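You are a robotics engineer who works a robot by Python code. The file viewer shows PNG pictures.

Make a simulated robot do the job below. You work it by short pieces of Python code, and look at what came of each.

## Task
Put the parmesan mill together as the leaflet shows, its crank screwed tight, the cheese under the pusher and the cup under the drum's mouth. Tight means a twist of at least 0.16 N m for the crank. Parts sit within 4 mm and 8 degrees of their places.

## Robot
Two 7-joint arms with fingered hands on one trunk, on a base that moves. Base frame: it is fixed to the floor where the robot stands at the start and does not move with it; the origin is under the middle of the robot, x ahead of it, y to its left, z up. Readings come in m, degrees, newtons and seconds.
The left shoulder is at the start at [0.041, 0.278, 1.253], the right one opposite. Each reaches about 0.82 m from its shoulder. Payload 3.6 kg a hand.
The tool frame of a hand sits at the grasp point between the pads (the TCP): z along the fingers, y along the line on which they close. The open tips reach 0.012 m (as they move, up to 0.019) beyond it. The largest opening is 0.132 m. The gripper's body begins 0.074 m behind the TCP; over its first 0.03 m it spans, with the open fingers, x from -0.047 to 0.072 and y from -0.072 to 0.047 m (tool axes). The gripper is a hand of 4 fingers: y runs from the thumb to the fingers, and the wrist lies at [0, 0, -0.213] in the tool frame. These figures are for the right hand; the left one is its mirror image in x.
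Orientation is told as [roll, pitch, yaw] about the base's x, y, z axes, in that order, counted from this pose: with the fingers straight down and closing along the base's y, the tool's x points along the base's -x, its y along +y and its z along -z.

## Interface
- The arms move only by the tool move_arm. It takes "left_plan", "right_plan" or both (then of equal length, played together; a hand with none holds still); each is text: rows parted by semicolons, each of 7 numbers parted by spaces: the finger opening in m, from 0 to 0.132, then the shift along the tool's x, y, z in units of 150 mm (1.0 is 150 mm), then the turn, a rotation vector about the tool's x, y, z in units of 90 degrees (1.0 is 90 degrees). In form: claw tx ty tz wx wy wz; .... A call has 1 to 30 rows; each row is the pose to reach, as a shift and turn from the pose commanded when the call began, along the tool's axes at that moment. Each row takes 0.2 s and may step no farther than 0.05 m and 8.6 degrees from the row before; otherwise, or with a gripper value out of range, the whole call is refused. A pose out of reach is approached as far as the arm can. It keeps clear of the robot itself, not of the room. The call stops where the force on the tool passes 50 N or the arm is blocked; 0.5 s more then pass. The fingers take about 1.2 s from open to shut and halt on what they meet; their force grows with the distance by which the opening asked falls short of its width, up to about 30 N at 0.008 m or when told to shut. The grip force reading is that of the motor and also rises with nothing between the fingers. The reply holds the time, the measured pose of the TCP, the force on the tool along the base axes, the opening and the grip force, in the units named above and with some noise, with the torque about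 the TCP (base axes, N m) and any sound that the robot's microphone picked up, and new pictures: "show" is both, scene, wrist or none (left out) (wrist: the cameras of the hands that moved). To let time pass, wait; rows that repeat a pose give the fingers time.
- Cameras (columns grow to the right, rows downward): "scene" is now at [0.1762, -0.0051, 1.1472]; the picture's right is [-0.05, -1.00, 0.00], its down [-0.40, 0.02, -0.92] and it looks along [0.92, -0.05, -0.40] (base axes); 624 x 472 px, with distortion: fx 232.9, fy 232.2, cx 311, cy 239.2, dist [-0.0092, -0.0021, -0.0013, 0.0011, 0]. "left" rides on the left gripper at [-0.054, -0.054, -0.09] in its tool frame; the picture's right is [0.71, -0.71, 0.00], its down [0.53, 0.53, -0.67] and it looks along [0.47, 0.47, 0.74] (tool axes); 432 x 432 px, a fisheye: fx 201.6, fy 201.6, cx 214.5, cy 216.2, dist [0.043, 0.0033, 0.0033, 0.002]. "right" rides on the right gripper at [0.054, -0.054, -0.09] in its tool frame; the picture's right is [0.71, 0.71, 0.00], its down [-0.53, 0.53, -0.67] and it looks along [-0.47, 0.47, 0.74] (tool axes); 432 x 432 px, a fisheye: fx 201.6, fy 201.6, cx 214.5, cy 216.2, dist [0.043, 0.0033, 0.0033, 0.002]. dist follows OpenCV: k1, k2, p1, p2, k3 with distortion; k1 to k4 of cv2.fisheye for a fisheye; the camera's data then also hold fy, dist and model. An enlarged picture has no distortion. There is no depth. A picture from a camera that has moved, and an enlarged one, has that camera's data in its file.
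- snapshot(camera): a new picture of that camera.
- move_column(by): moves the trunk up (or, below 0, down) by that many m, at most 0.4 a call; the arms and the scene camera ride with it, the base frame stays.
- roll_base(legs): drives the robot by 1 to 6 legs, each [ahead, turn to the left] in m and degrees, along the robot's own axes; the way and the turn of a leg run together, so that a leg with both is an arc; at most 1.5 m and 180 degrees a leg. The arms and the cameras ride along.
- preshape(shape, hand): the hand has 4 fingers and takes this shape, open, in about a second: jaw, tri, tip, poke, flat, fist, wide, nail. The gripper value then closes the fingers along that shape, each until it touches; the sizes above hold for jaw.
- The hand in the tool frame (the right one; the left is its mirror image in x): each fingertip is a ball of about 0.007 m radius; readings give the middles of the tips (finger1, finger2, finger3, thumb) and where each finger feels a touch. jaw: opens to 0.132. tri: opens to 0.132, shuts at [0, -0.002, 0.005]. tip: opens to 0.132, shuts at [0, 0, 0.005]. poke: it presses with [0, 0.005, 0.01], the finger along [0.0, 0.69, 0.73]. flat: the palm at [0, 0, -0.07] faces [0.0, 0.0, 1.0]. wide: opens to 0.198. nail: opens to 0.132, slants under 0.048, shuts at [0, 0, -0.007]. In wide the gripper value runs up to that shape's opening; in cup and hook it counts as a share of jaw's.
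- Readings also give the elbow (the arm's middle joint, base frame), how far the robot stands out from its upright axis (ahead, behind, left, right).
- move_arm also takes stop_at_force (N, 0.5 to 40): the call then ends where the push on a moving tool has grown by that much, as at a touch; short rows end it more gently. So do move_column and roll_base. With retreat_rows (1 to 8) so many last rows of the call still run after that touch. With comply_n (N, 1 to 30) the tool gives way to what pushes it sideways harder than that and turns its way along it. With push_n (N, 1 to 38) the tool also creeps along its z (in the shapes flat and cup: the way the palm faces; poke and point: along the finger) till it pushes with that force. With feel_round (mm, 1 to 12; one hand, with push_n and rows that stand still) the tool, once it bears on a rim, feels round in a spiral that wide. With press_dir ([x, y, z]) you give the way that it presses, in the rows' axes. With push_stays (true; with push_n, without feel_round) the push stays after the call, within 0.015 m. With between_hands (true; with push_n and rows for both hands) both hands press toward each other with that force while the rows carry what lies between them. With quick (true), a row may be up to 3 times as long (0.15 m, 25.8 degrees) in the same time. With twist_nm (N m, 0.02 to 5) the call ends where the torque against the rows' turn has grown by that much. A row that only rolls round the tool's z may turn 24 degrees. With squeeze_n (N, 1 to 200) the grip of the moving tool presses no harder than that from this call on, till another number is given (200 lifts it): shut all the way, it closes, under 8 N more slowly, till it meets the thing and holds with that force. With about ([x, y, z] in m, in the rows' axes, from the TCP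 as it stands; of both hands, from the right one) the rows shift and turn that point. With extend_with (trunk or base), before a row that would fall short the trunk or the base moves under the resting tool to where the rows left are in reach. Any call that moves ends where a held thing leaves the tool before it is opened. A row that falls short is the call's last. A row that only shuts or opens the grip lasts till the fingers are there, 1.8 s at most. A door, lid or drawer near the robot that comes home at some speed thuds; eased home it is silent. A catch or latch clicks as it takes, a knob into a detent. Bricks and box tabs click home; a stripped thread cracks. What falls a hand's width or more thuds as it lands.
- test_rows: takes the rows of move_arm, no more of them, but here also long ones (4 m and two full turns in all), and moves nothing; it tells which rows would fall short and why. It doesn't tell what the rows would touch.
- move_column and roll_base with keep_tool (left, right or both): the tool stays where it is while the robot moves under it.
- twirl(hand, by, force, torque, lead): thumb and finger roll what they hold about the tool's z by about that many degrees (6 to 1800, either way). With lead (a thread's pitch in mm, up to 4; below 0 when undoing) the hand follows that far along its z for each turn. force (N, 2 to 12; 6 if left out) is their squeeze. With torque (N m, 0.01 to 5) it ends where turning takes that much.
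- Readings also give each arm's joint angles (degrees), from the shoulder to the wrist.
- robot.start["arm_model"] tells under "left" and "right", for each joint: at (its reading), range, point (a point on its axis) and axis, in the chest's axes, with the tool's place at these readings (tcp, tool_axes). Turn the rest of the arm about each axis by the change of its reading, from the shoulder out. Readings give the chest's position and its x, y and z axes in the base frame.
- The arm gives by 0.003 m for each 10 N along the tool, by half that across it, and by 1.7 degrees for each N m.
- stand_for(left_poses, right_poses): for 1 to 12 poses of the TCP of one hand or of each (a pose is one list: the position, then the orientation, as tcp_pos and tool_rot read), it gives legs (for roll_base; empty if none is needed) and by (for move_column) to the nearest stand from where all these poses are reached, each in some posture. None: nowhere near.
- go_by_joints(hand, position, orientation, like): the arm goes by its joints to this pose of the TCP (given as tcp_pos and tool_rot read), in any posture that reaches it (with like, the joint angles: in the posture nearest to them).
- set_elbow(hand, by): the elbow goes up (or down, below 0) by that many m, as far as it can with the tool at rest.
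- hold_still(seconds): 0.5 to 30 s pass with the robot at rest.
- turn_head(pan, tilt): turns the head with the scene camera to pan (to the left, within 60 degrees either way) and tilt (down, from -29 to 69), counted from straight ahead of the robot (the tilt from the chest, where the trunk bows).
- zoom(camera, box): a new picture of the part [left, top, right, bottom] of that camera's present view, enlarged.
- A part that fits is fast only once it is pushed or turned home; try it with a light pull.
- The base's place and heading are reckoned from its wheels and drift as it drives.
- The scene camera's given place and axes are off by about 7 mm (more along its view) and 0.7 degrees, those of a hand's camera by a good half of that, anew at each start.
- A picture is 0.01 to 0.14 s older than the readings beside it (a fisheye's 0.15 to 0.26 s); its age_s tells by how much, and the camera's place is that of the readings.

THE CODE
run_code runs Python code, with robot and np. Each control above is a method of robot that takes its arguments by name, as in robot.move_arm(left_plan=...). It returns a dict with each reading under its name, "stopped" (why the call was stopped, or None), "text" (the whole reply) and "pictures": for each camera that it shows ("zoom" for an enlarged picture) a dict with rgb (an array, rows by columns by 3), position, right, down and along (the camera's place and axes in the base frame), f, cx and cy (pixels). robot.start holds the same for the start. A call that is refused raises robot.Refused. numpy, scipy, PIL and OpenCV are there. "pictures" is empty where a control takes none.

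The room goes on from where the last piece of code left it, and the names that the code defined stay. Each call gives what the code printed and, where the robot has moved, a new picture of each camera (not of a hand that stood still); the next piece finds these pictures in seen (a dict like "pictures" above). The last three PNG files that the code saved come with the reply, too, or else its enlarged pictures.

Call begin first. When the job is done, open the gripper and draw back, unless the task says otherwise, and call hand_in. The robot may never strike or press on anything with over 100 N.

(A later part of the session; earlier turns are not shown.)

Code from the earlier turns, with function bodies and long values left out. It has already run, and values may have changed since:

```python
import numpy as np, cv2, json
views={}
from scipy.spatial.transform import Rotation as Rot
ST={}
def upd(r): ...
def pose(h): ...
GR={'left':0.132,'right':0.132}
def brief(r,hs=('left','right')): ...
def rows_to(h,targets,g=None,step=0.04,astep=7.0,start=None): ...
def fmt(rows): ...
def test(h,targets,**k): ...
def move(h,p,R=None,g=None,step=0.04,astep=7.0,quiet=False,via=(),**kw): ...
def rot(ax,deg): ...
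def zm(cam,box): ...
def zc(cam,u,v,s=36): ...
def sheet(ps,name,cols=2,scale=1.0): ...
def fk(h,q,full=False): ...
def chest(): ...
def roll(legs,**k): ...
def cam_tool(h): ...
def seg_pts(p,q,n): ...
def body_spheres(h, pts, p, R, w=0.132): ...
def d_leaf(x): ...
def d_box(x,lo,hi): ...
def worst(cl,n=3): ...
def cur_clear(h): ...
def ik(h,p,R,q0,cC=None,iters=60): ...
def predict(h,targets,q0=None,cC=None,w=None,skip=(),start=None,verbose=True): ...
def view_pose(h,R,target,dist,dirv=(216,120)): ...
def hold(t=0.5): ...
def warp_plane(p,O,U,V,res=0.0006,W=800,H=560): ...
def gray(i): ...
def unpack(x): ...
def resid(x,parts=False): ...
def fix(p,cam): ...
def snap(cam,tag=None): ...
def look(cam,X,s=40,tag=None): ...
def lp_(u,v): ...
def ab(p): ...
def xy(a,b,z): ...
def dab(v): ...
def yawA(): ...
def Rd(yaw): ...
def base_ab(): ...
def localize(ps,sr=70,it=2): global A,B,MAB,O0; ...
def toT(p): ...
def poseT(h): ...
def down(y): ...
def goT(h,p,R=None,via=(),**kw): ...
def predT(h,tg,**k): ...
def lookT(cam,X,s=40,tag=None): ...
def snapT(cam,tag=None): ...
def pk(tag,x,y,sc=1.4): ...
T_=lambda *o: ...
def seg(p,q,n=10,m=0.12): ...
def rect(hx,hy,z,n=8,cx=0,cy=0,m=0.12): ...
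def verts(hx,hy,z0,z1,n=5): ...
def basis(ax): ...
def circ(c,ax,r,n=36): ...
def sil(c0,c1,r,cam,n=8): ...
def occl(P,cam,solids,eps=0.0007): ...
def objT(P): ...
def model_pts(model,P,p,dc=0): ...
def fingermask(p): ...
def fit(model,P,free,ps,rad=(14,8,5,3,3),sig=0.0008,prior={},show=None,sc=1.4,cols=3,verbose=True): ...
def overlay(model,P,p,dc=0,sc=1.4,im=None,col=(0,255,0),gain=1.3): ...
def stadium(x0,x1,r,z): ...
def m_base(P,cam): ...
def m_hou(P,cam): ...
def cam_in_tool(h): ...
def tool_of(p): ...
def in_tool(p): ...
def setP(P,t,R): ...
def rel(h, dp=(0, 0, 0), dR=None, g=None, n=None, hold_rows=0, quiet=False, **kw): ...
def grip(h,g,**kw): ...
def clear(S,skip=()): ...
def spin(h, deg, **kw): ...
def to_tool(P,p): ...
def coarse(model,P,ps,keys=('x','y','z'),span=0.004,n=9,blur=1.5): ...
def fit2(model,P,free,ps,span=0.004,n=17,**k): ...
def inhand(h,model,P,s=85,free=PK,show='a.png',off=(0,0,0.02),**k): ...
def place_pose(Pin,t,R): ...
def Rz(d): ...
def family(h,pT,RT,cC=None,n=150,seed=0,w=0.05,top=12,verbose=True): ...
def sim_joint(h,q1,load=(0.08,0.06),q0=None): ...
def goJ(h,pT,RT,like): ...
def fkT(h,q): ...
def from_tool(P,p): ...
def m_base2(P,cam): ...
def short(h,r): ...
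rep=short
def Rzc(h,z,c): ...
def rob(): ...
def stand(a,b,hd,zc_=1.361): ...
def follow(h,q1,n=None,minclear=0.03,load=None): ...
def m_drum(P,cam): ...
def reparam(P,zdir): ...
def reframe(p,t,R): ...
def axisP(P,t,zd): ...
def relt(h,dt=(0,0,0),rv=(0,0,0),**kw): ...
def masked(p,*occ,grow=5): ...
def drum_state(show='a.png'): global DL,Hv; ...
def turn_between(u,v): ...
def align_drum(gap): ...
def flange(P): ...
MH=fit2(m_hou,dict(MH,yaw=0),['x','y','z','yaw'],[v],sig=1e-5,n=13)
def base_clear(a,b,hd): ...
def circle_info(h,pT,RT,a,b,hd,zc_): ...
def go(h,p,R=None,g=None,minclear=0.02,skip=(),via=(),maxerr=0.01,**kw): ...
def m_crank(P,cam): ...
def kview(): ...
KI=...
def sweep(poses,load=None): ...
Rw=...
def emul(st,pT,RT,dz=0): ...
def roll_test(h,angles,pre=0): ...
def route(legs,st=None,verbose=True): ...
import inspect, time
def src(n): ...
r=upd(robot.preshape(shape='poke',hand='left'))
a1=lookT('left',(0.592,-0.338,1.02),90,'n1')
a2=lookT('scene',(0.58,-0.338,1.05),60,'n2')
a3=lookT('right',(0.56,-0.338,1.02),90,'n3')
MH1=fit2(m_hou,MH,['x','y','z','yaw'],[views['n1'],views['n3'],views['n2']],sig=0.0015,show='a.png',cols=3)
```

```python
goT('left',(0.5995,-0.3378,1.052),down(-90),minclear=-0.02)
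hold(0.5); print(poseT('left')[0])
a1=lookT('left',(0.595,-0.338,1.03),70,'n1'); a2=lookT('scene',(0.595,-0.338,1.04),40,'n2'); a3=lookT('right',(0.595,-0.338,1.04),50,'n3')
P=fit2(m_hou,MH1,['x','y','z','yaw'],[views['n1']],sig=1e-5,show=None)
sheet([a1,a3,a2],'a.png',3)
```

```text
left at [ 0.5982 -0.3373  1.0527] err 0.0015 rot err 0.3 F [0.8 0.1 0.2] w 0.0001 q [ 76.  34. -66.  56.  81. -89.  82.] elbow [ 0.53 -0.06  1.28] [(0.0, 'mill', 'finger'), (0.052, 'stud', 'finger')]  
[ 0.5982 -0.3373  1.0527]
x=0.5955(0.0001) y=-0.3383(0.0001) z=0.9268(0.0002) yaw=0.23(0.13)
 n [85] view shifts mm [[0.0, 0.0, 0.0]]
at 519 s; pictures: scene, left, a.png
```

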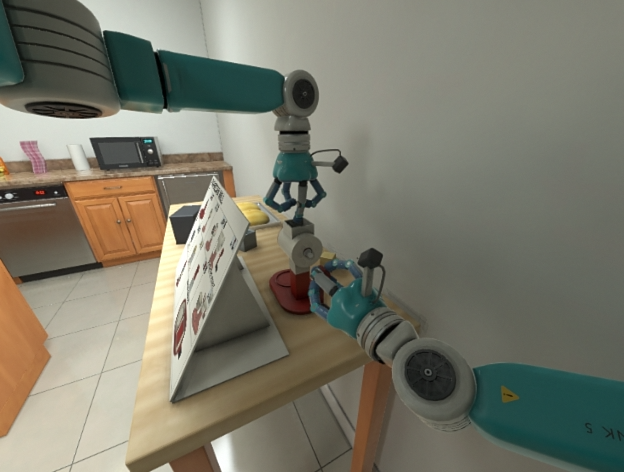

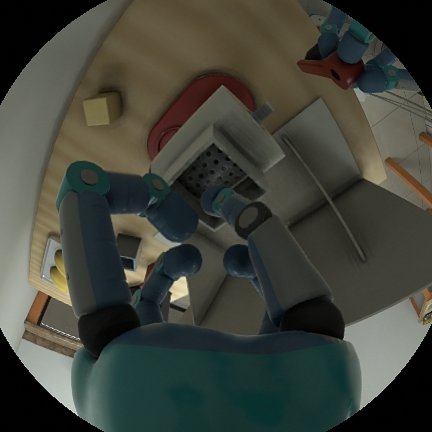

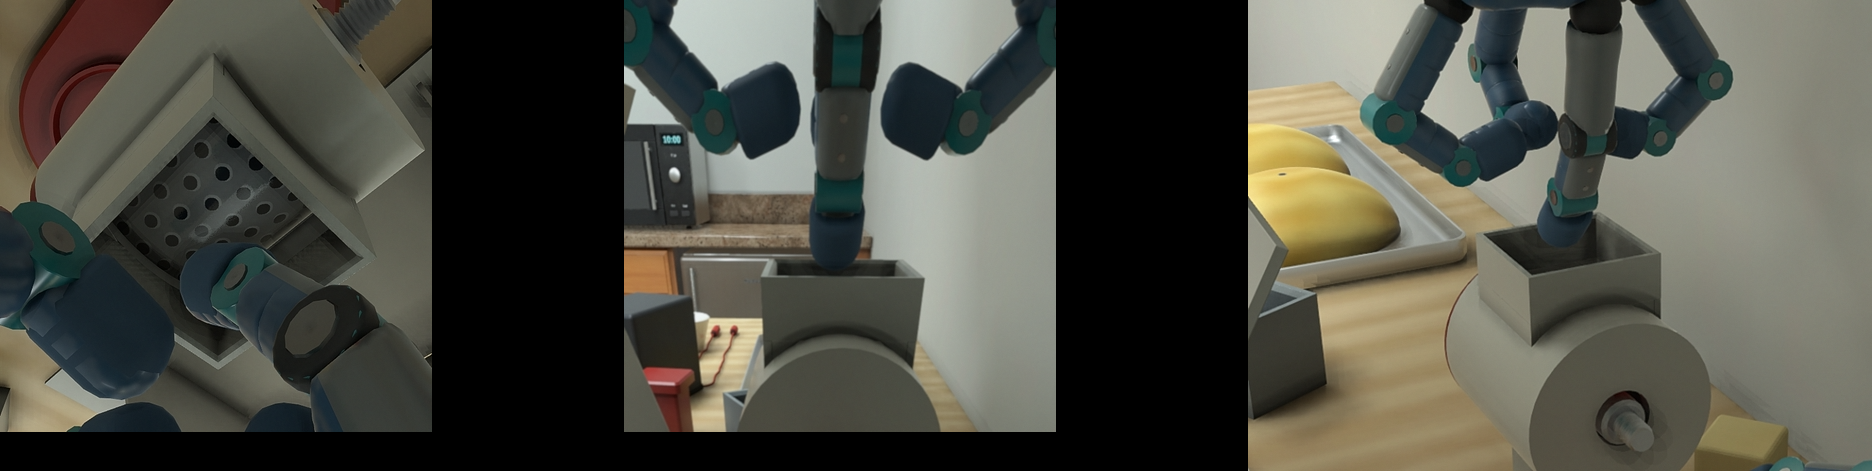

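```python
r=rel('left',(0.002,-0.0005,-0.014),n=3)
r=rel('left',(0,0,-0.014),n=7,stop_at_force=2.5)
print(r['left_touch'] if 'left_touch' in r else None, r['left_fingertips'])
r=hold(0.5); rep('left',r)
a1=lookT('left',(0.595,-0.338,1.02),70,'n1'); a2=lookT('scene',(0.595,-0.338,1.04),30,'n2'); a3=lookT('right',(0.595,-0.338,1.03),50,'n3')
sheet([a1,a3,a2],'a.png',3)
```

```text
left [ 0.5996 -0.3383  1.0384] rpy [  0.1   0.1 -90.2] F [ 0.1 -0.   0.1] T [ 0.04 -0.04 -0.03] w 0.0001 gf 0.0  
left [ 0.599  -0.3373  1.0308] rpy [  0.2   0.  -90.2] F [-0.6 -0.1  1.3] T [ 0.02 -0.01  0.02] w 0.0001 gf 0.1 stopped in row 7 (left hand): the force on the tool changed by as much as was asked; the c 
[None, None, None, [-0.0023, 0.0012, 0.0131]] [[-0.0195, 0.0001, -0.027], [0.0002, 0.0187, -0.0274], [0.0194, -0.0001, -0.0262], [0.0004, 0.0, 0.0047]]
left [ 0.5989 -0.3373  1.0309] rpy [  0.2   0.  -90.2] F [-0.   0.2  1.6] T [-0.   -0.01  0.02] w 0.0001 gf 0.1
at 523 s; pictures: scene, left, a.png
```

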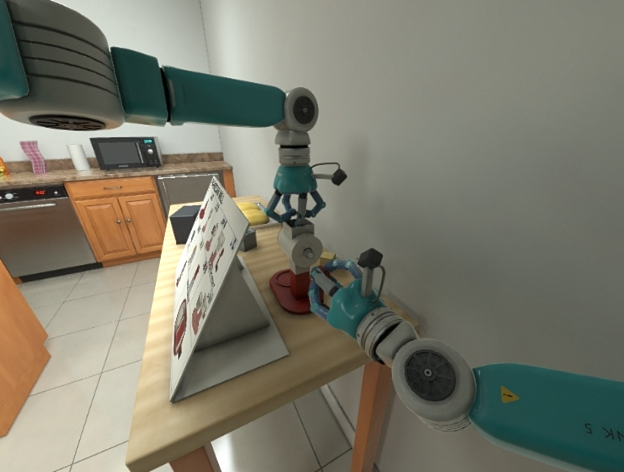

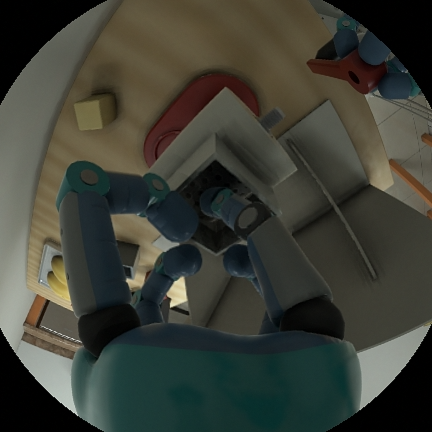

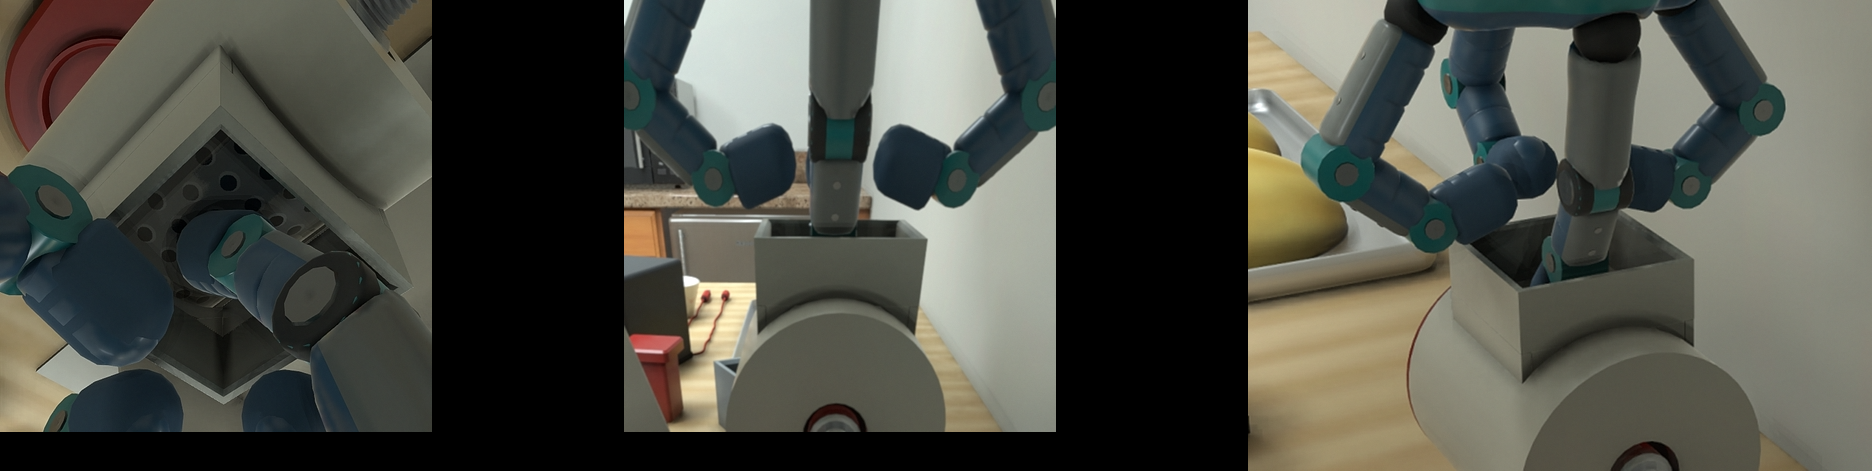

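```python
r=rel('left',(0,0,0),n=1,hold_rows=9,push_n=8,push_stays=True)
print(r.get('left_touch'), r['left_fingertips'])
r=hold(1.0); rep('left',r)
a1=lookT('left',(0.595,-0.338,1.02),70,'n1'); a2=lookT('scene',(0.575,-0.338,1.02),35,'n2'); a3=lookT('right',(0.56,-0.338,1.01),60,'n3')
sheet([a1,a3,a2],'a.png',3)
```

```text
left [ 0.6023 -0.3375  1.0305] rpy [ -0.1  -0.4 -90.2] F [-1.3  0.   7. ] T [0.   0.01 0.01] w 0.0001 gf 0.1  {'left_still pressing with': 8}
[None, None, None, [-0.0005, 0.0011, 0.013]] [[-0.0195, 0.0001, -0.027], [0.0002, 0.0187, -0.0274], [0.0194, -0.0001, -0.0262], [0.0002, 0.001, 0.0057]]
left [ 0.6017 -0.3374  1.03  ] rpy [ -0.1  -0.4 -90.1] F [-0.9 -0.3  9.2] T [-0.01  0.    0.  ] w 0.0001 gf 0.1  {'left_still pressing with': 8}
at 526 s; pictures: scene, left, a.png
```

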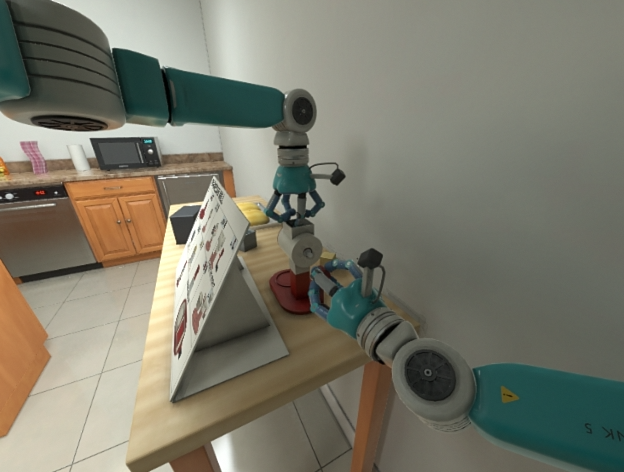

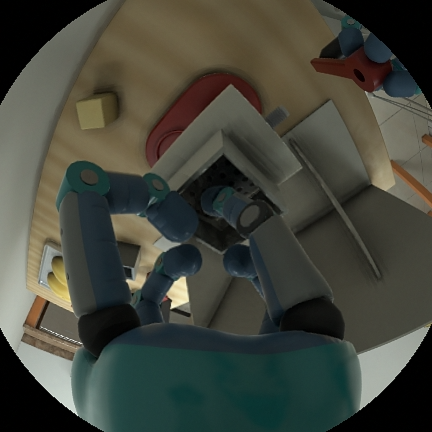

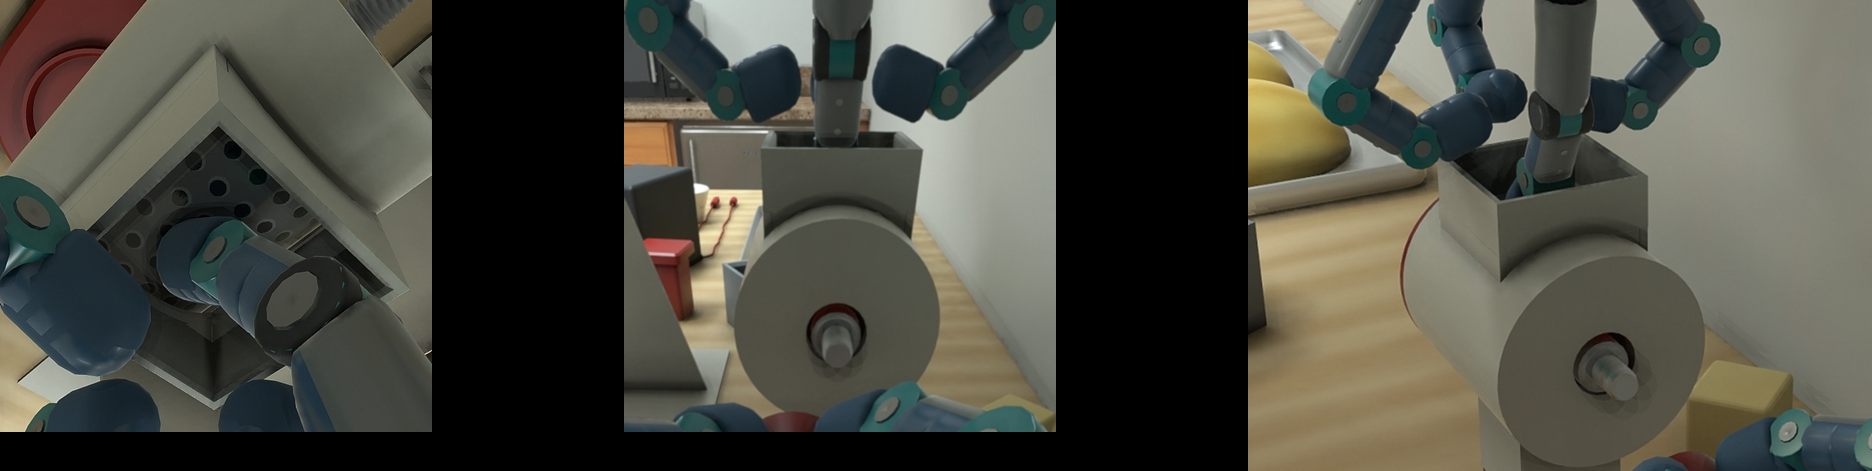

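```python
def m_stud(P,cam):
    z=(0,0,1); c=lambda h:(0,0,h)
    # origin at the stud's tip, +z out of the housing
    E=[circ(c(0),z,P['Rs']-0.001,14),circ(c(-0.001),z,P['Rs'],14),circ(c(-P['Ls']),z,P['Rw'],20)]+sil(c(-P['Ls']+0.001),c(-0.001),P['Rs'],cam,8)
    S=[('cyl',c(-P['Ls']-0.008),c(-P['Ls']),P['Rw']),('cyl',c(-P['Ls']),c(-0.001),P['Rs']),('cyl',c(-P['Ls']),c(0),P['Rs']-0.001)]
    return E,S
def m_back(P,cam):
    z=(0,0,1); c=lambda h:(0,0,h)
    E=[circ(c(0),z,P['R'],48),circ(c(0),z,P['rh'],24)]+sil(c(-0.08),c(0),P['R'],cam,10)
    S=[('cyl',c(-0.081),c(0),P['R'])]
    return E,S
SP=dict(x=0.537,y=-0.338,z=0.988,yaw=0.,rx=0.,ry=-90.,Rs=0.0049,Ls=0.0155,Rw=0.0085)
BK=dict(x=0.551,y=-0.338,z=0.989,yaw=0.,rx=0.,ry=-90.,R=0.0348,rh=0.0102)
b1=lookT('left',(0.545,-0.338,0.99),45,'s1'); b2=lookT('scene',(0.545,-0.338,0.99),20,'s2'); b3=lookT('right',(0.545,-0.338,0.99),45,'s3')
BK1=fit2(m_back,BK,['x','y','z','rh'],[b1,b2,b3],sig=0.0015,show='a.png',cols=3)
SP1=fit2(m_stud,SP,['x','y','z'],[b1,b2,b3],sig=0.0015,show='b.png',cols=3)
```

```text
x=0.5506(0.0009) y=-0.3383(0.0009) z=0.9889(0.0011) rh=0.0103(0.0001)
 n [61, 82, 74] view shifts mm [[-1.3, -1.0, -0.1], [1.5, -0.0, -0.3], [-0.2, 1.0, 0.4]]
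x=0.5362(0.0011) y=-0.3389(0.0009) z=0.9870(0.0010)
 n [38, 48, 55] view shifts mm [[-0.2, -0.5, -0.1], [0.3, 0.1, 0.1], [-0.0, 0.4, -0.1]]
at 526 s; pictures: none, as the robot has not moved
```

```python
import os; print(os.getcwd())
for v in (b1,b2,b3):
    k=fit2(m_back,BK1,['x','y','z'],[v],sig=1e-5,show=None,verbose=False); s=fit2(m_stud,SP1,['x','y','z'],[v],sig=1e-5,show=None,verbose=False)
    print(objT(k)[0].round(4),objT(s)[0].round(4))
BK1=fit2(m_back,BK,['x','y','z','rh'],[b1,b2,b3],sig=0.0015,show='a.png',cols=3)
SP1=fit2(m_stud,SP,['x','y','z'],[b1,b2,b3],sig=0.0015,show='b.png',cols=3)
r=hold(0.5); rep('left',r)
```

```text
/workdir/runs/start0
[ 0.5518 -0.341   0.9855] [ 0.5365 -0.3345  0.9803]
[ 0.5488 -0.3381  0.9893] [ 0.5355 -0.3388  0.9871]
[ 0.5508 -0.3392  0.9884] [ 0.5363 -0.3393  0.9871]
x=0.5506(0.0009) y=-0.3383(0.0009) z=0.9889(0.0011) rh=0.0103(0.0001)
 n [61, 82, 74] view shifts mm [[-1.3, -1.0, -0.1], [1.5, -0.0, -0.3], [-0.2, 1.0, 0.4]]
x=0.5362(0.0011) y=-0.3389(0.0009) z=0.9870(0.0010)
 n [38, 48, 55] view shifts mm [[-0.2, -0.5, -0.1], [0.3, 0.1, 0.1], [-0.0, 0.4, -0.1]]
left [ 0.6014 -0.3376  1.0303] rpy [ -0.1  -0.5 -90.2] F [-1.8 -0.3  9.7] T [-0.01  0.   -0.01] w 0.0001 gf 0.1  {'left_still pressing with': 8}
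at 527 s; pictures: scene
```

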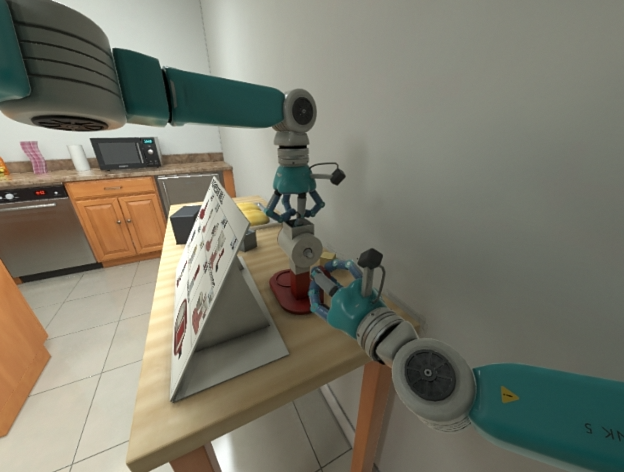

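View /workdir/runs/start0/b.png

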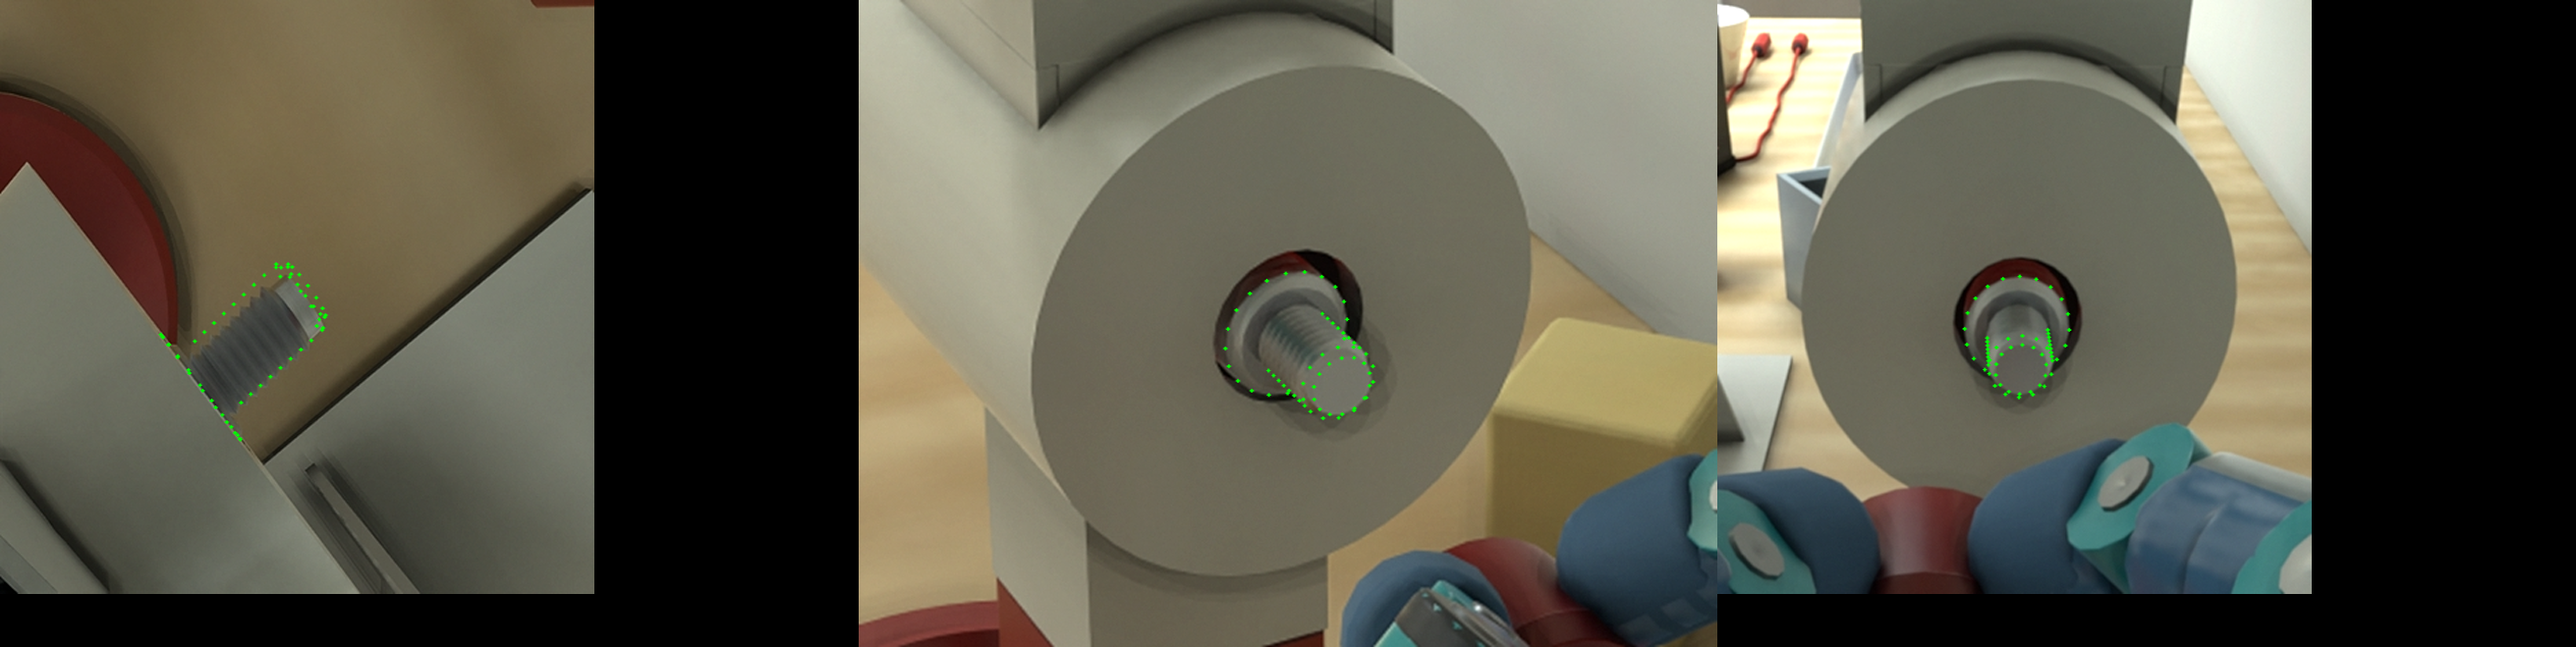

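```python
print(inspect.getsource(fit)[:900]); print(os.listdir('.')[-10:]); print([ (f,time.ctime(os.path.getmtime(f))) for f in ('a.png','b.png') if os.path.exists(f)], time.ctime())
```

```text
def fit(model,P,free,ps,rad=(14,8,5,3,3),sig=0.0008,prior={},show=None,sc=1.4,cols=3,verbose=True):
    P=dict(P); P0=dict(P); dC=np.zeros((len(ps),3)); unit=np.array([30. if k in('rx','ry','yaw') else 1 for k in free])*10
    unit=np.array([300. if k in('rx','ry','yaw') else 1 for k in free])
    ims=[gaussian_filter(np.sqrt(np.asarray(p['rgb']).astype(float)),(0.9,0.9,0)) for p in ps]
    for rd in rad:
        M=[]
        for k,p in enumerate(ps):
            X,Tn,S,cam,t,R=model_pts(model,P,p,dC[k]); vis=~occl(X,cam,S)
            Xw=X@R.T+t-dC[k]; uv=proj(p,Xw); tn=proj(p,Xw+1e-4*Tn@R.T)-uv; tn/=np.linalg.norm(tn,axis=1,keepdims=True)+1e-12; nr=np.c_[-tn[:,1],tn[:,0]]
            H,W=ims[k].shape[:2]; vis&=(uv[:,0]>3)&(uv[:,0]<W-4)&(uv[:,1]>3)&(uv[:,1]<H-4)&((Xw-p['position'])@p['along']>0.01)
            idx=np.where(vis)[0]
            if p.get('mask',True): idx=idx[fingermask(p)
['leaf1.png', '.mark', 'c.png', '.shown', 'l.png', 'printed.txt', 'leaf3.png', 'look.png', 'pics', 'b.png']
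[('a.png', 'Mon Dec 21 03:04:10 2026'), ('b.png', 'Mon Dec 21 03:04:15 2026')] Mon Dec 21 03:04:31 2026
at 527 s; pictures: none, as the robot has not moved
```

```python
for i in range(5):
    r=rel('left',(-0.001,0,0.0003 if i<3 else 0),n=2,hold_rows=3)
    F=dab(r.get('left_mean force',r['left_contact_force']))
    if F[0]>2.2: break
b1=lookT('left',(0.545,-0.338,0.99),45,'s1'); b2=lookT('scene',(0.575,-0.338,1.0),28,'s2'); b3=lookT('right',(0.545,-0.338,0.99),45,'s3')
sheet([b1,b2,b3],'a.png',3)
print(r['left_touch'])
```

```text
left [ 0.603  -0.3387  1.0299] rpy [  0.   -0.4 -90.1] F [-0.4  0.4  8.9] T [ 0.01 -0.03  0.01] w 0.0001 gf 0.1  
left [ 0.6029 -0.3382  1.0298] rpy [  0.   -0.4 -90.1] F [ 1.3 -0.8  8.2] T [-0.02 -0.02  0.  ] w 0.0001 gf 0.0  
left [ 0.6007 -0.3376  1.0297] rpy [ -0.1  -0.3 -90.1] F [ 1.5 -0.3  6.9] T [ 0.01 -0.03  0.  ] w 0.0001 gf 0.0  
left [ 0.6021 -0.338   1.0304] rpy [ -0.1  -0.3 -90.1] F [0.6 0.4 6.9] T [-0.01 -0.02  0.  ] w 0.0001 gf 0.1  
left [ 0.6009 -0.3373  1.0289] rpy [ -0.1  -0.3 -90.1] F [ 1.4 -0.3  5.5] T [ 0.   -0.04  0.01] w 0.0001 gf 0.1  
[None, None, None, [-0.0005, -0.0001, 0.0117]]
at 534 s; pictures: scene, a.png
```

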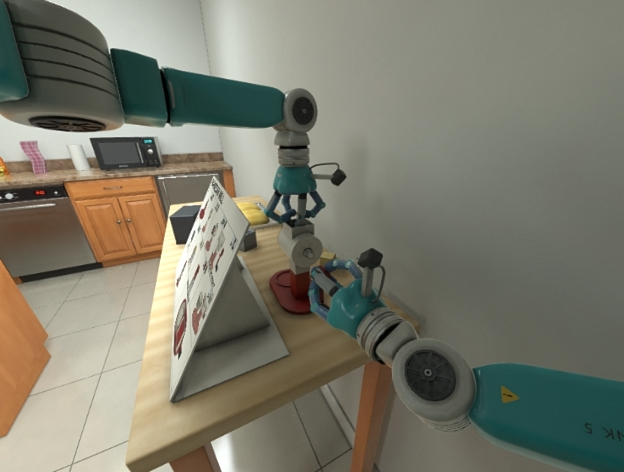

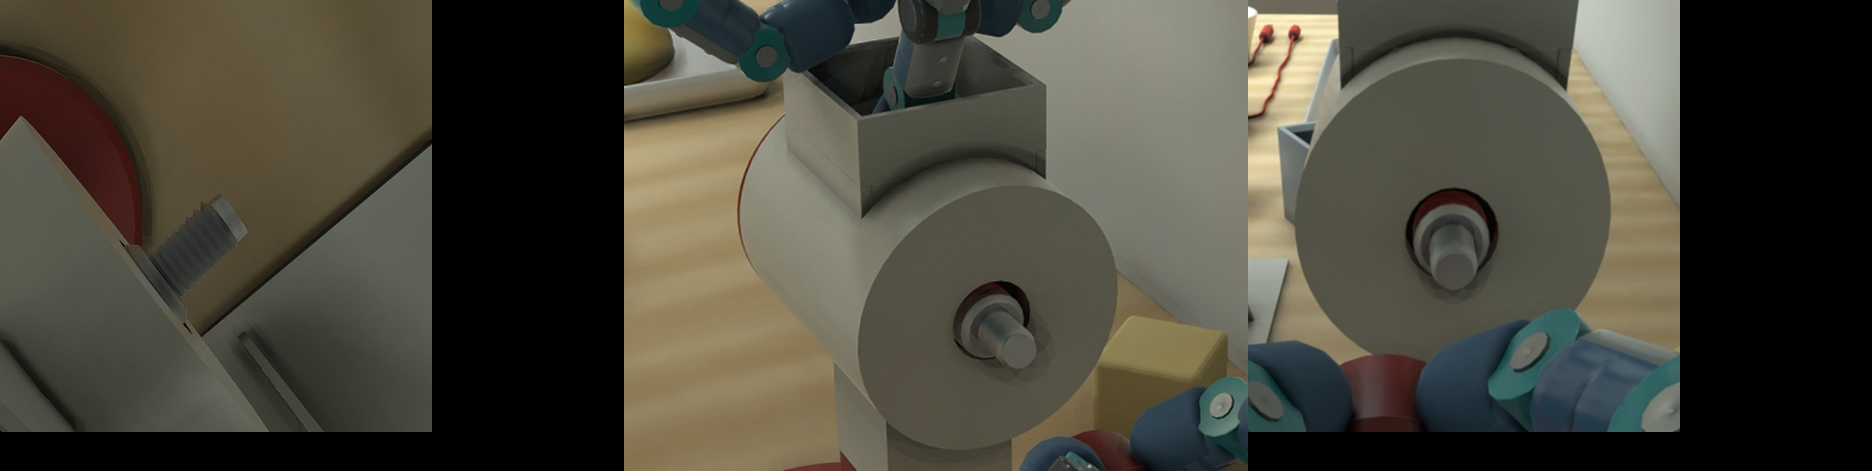

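```python
for i in range(4):
    r=rel('left',(-0.0006,0,-0.0003),n=2,hold_rows=4)
    F=dab(r.get('left_mean force',r['left_contact_force']))
    if F[0]>2.3: break
b1=lookT('left',(0.545,-0.338,0.99),45,'s1'); b2=lookT('scene',(0.575,-0.338,1.0),28,'s2'); b3=lookT('right',(0.545,-0.338,0.99),45,'s3')
sheet([b1,b2,b3],'a.png',3)
print(r['left_touch'])
```

```text
left [ 0.5988 -0.3371  1.0296] rpy [ -0.1  -0.3 -90.1] F [0.9 0.  7.1] T [-0.01 -0.02  0.01] w 0.0001 gf 0.1  
left [ 0.5993 -0.3385  1.0293] rpy [ -0.1  -0.3 -90.1] F [0.9 0.8 7.5] T [-0.01  0.    0.01] w 0.0001 gf 0.1  
left [ 0.5994 -0.3384  1.0298] rpy [  0.   -0.3 -90.1] F [1.7 0.6 8.3] T [ 0.01 -0.04  0.  ] w 0.0001 gf 0.1  
left [ 0.598  -0.3373  1.0279] rpy [  0.1  -0.3 -90.1] F [1.9 0.2 7.8] T [-0.04 -0.05 -0.02] w 0.0001 gf 0.0  
[None, None, None, [-0.0025, -0.0002, 0.0113]]
at 541 s; pictures: scene, a.png
```

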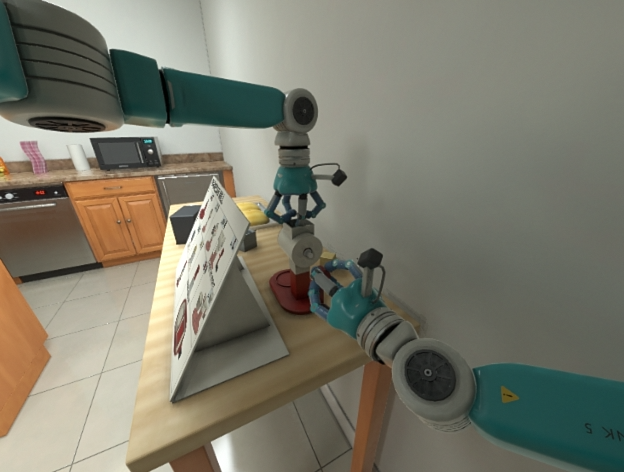

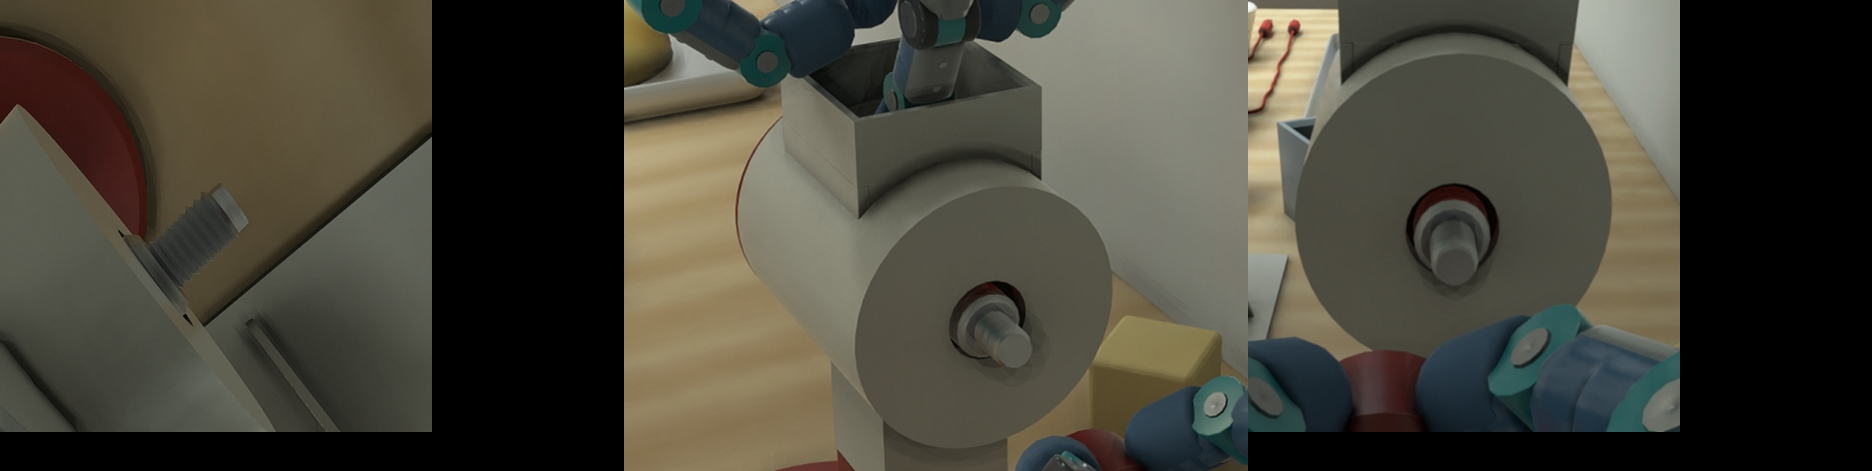

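```python
r=rel('left',(0.0002,0,-0.0013),n=3,hold_rows=4)
goT('right',(0.502,-0.339,0.987),Rw,minclear=0.005)
r=hold(0.5); rep('left',r); rep('right',r)
b1=lookT('left',(0.528,-0.338,0.99),55,'s1'); b2=lookT('scene',(0.53,-0.338,0.99),25,'s2'); b3=lookT('right',(0.535,-0.338,0.99),60,'s3')
sheet([b1,b2,b3],'a.png',3)
```

```text
left [ 0.5973 -0.3375  1.0279] rpy [  0.1  -0.3 -90.1] F [ 0.1  1.9 11.9] T [0.   0.01 0.04] w 0.0001 gf 0.0  
right at [ 0.5034 -0.3401  0.9856] err 0.0023 rot err 0.1 F [ 0.4 -0.2 -0.3] w 0.0273 q [ 50.   5. -80.  61. -76. -31. -91.] elbow [ 0.04 -0.42  1.1 ] [(0.014, 'stud', 'finger'), (0.03, 'mill', 'finger')]  
left [ 0.5963 -0.3383  1.0279] rpy [  0.1  -0.3 -90.1] F [-0.6  1.3 10.7] T [ 0.01 -0.   -0.01] w 0.0001 gf 0.1  
right [ 0.5034 -0.34    0.9857] rpy [-90.1  45.1  90.3] F [ 0.1 -0.1 -0.3] T [0.03 0.01 0.02] w 0.0273 gf 24.4
at 545 s; pictures: scene, right, a.png
```

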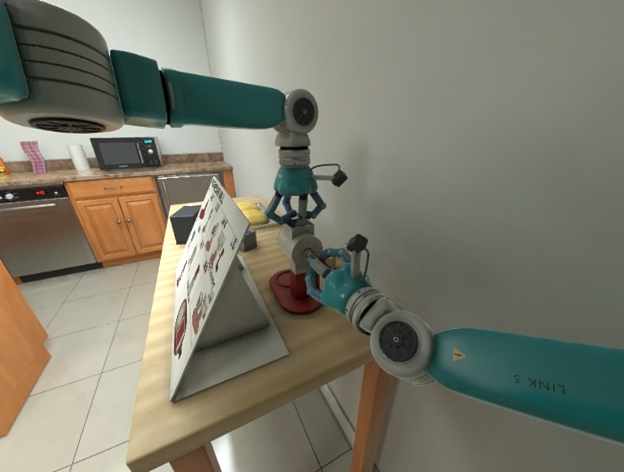

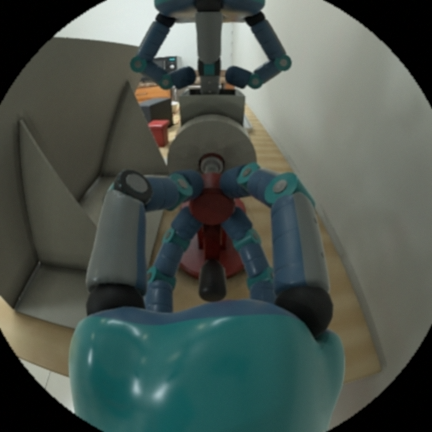

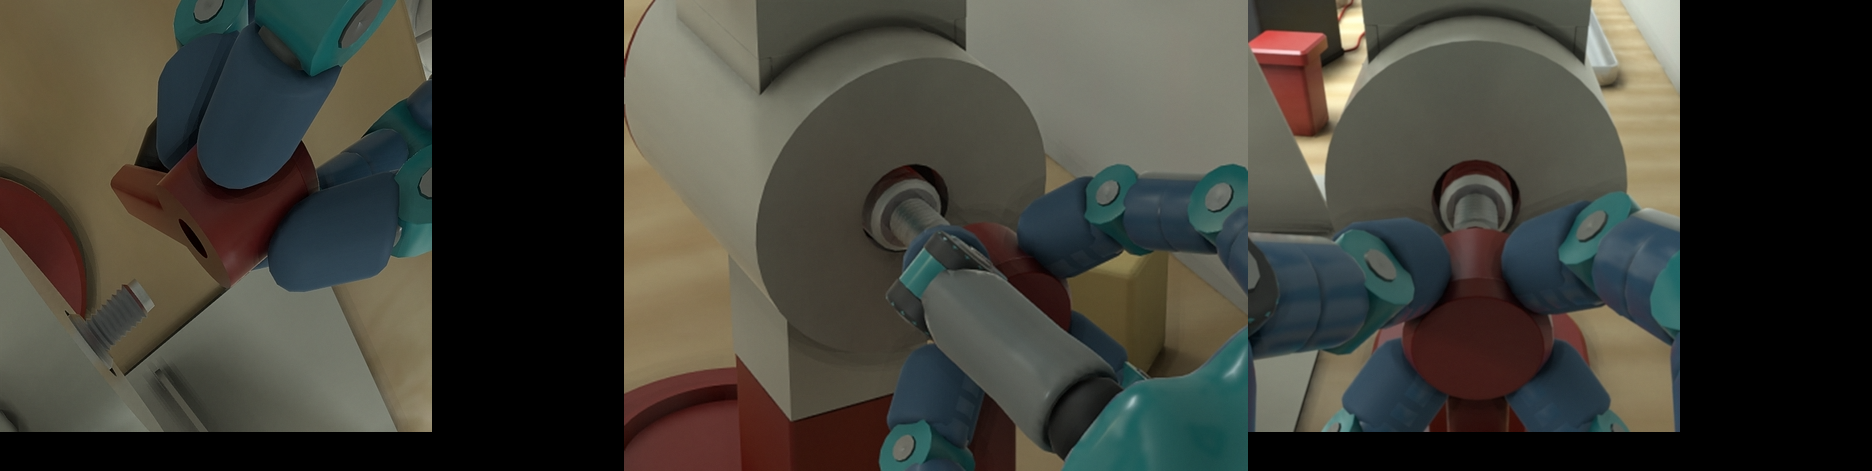

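```python
RAX=np.array([[0,0,-1.],[0,1,0],[1,0,0]])   # model z -> -a
def xf(E,S,t,R):
    E2=[(a@R.T+t,b@R.T) for a,b in E]; S2=[]
    for s in S:
        if s[0]=='cyl': S2.append(('cyl',R@np.array(s[1],float)+t,R@np.array(s[2],float)+t,s[3]))
        else:
            lo,hi=np.array(s[1],float),np.array(s[2],float); k=np.argmax(hi-lo); c=(lo+hi)/2; p=c.copy(); q=c.copy(); p[k]=lo[k]; q[k]=hi[k]
            S2.append(('cyl',R@p+t,R@q+t,np.sort(hi-lo)[0]/2))
    return E2,S2
def m_stud(P,cam):
    z=(0,0,1); c=lambda h:(0,0,h)
    E=[circ(c(0),z,P['Rp'],14),circ(c(-0.0016),z,P['Rp'],14),circ(c(-P['Ls']),z,P['Rw'],20)]+sil(c(-P['Ls']+0.002),c(-0.002),P['Rs'],cam,6)
    S=[('cyl',c(-P['Ls']-0.008),c(-P['Ls']),P['Rw']),('cyl',c(-P['Ls']),c(-0.002),P['Rs']),('cyl',c(-P['Ls']),c(0),P['Rp'])]
    return E,S
def crank_R(P): return Rot.from_rotvec(np.array([P['ro'],P['tb'],P['tz']])/0.07).as_matrix()@P['Rc']
def m_all(P,cam):
    E,S=xf(*m_stud(P,RAX.T@cam),np.zeros(3),RAX)
    t=np.array([P['hb'],P['by'],P['bz']]); e,s=xf(*m_back(BK1,RAX.T@(cam-t)),t,RAX); E+=e; S+=s
    t=np.array([P['cx'],P['cy'],P['cz']]); R=crank_R(P); e,s=xf(*m_crank(KI,R.T@(cam-t)),t,R); E+=e; S+=s
    if P.get('tool') is not None:
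        tp,Rt,tips=P['tool']; tp=tp-np.array([P['x0'],P['y0'],P['z0']])
        for ti in tips:
            d=np.array([ti[0],ti[1],0]); r=np.linalg.norm(d); d/=r
            pts=[ti+np.array([0,0,0.004]),ti+d*0.008+[0,0,-0.012],d*(r+0.022)+[0,0,-0.03],d*0.03+[0,0,-0.075]]
            for i in range(3): S.append(('cyl',tp+Rt@pts[i],tp+Rt@pts[i+1],0.0095))
    return E,S
def all0(SP_,Kin=None):
    Kin=Kin or KI; p,R=poseT('right'); ti,Ri=objT(Kin); c=p+R@ti-SP_
    return dict(x=SP_[0],y=SP_[1],z=SP_[2],x0=SP_[0],y0=SP_[1],z0=SP_[2],yaw=0.,rx=0.,ry=0.,Rs=0.0047,Rp=0.0043,Ls=0.0155,Rw=0.0085,hb=0.017,by=0.,bz=0.0015,cx=c[0],cy=c[1],cz=c[2],Rc=R@Ri,ro=0.,tb=0.,tz=0.,tool=(p,R,np.array(ST['right_fingertips'])))
P0=all0(np.array([0.5335,-0.3388,0.987]))
print(P0['cx'],P0['cy'],P0['cz'])
PA=fit(m_all,P0,['x','y','z','hb','by','bz','cx','cy','cz','ro','tb','tz','Rp','Ls'],[b1,b2,b3],rad=(10,6,4,3,2,2),sig=0.0012,show='a.png',sc=1.6,cols=2)
print('crank axis',crank_R(PA)[:,2].round(4))
r=hold(0.5)
```

```text
-0.012940071197950487 -0.0010541469428178019 -0.0022687572172999104
x=0.5349(0.0007) y=-0.3384(0.0007) z=0.9884(0.0008) hb=0.0157(0.0001) by=-0.0002(0.0001) bz=0.0008(0.0001) cx=-0.0138(0.0001) cy=-0.0006(0.0001) cz=-0.0029(0.0002) ro=-0.0002(0.0004) tb=-0.0008(0.0002) tz=0.0002(0.0004) Rp=0.0037(0.0002) Ls=0.0144(0.0002)
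 n [173, 106, 135] view shifts mm [[-0.2, -0.4, -0.3], [1.3, -0.2, 0.2], [-1.1, 0.5, 0.1]]
crank axis [-0.9997 -0.0184  0.0137]
at 545 s; pictures: scene, a.png
```

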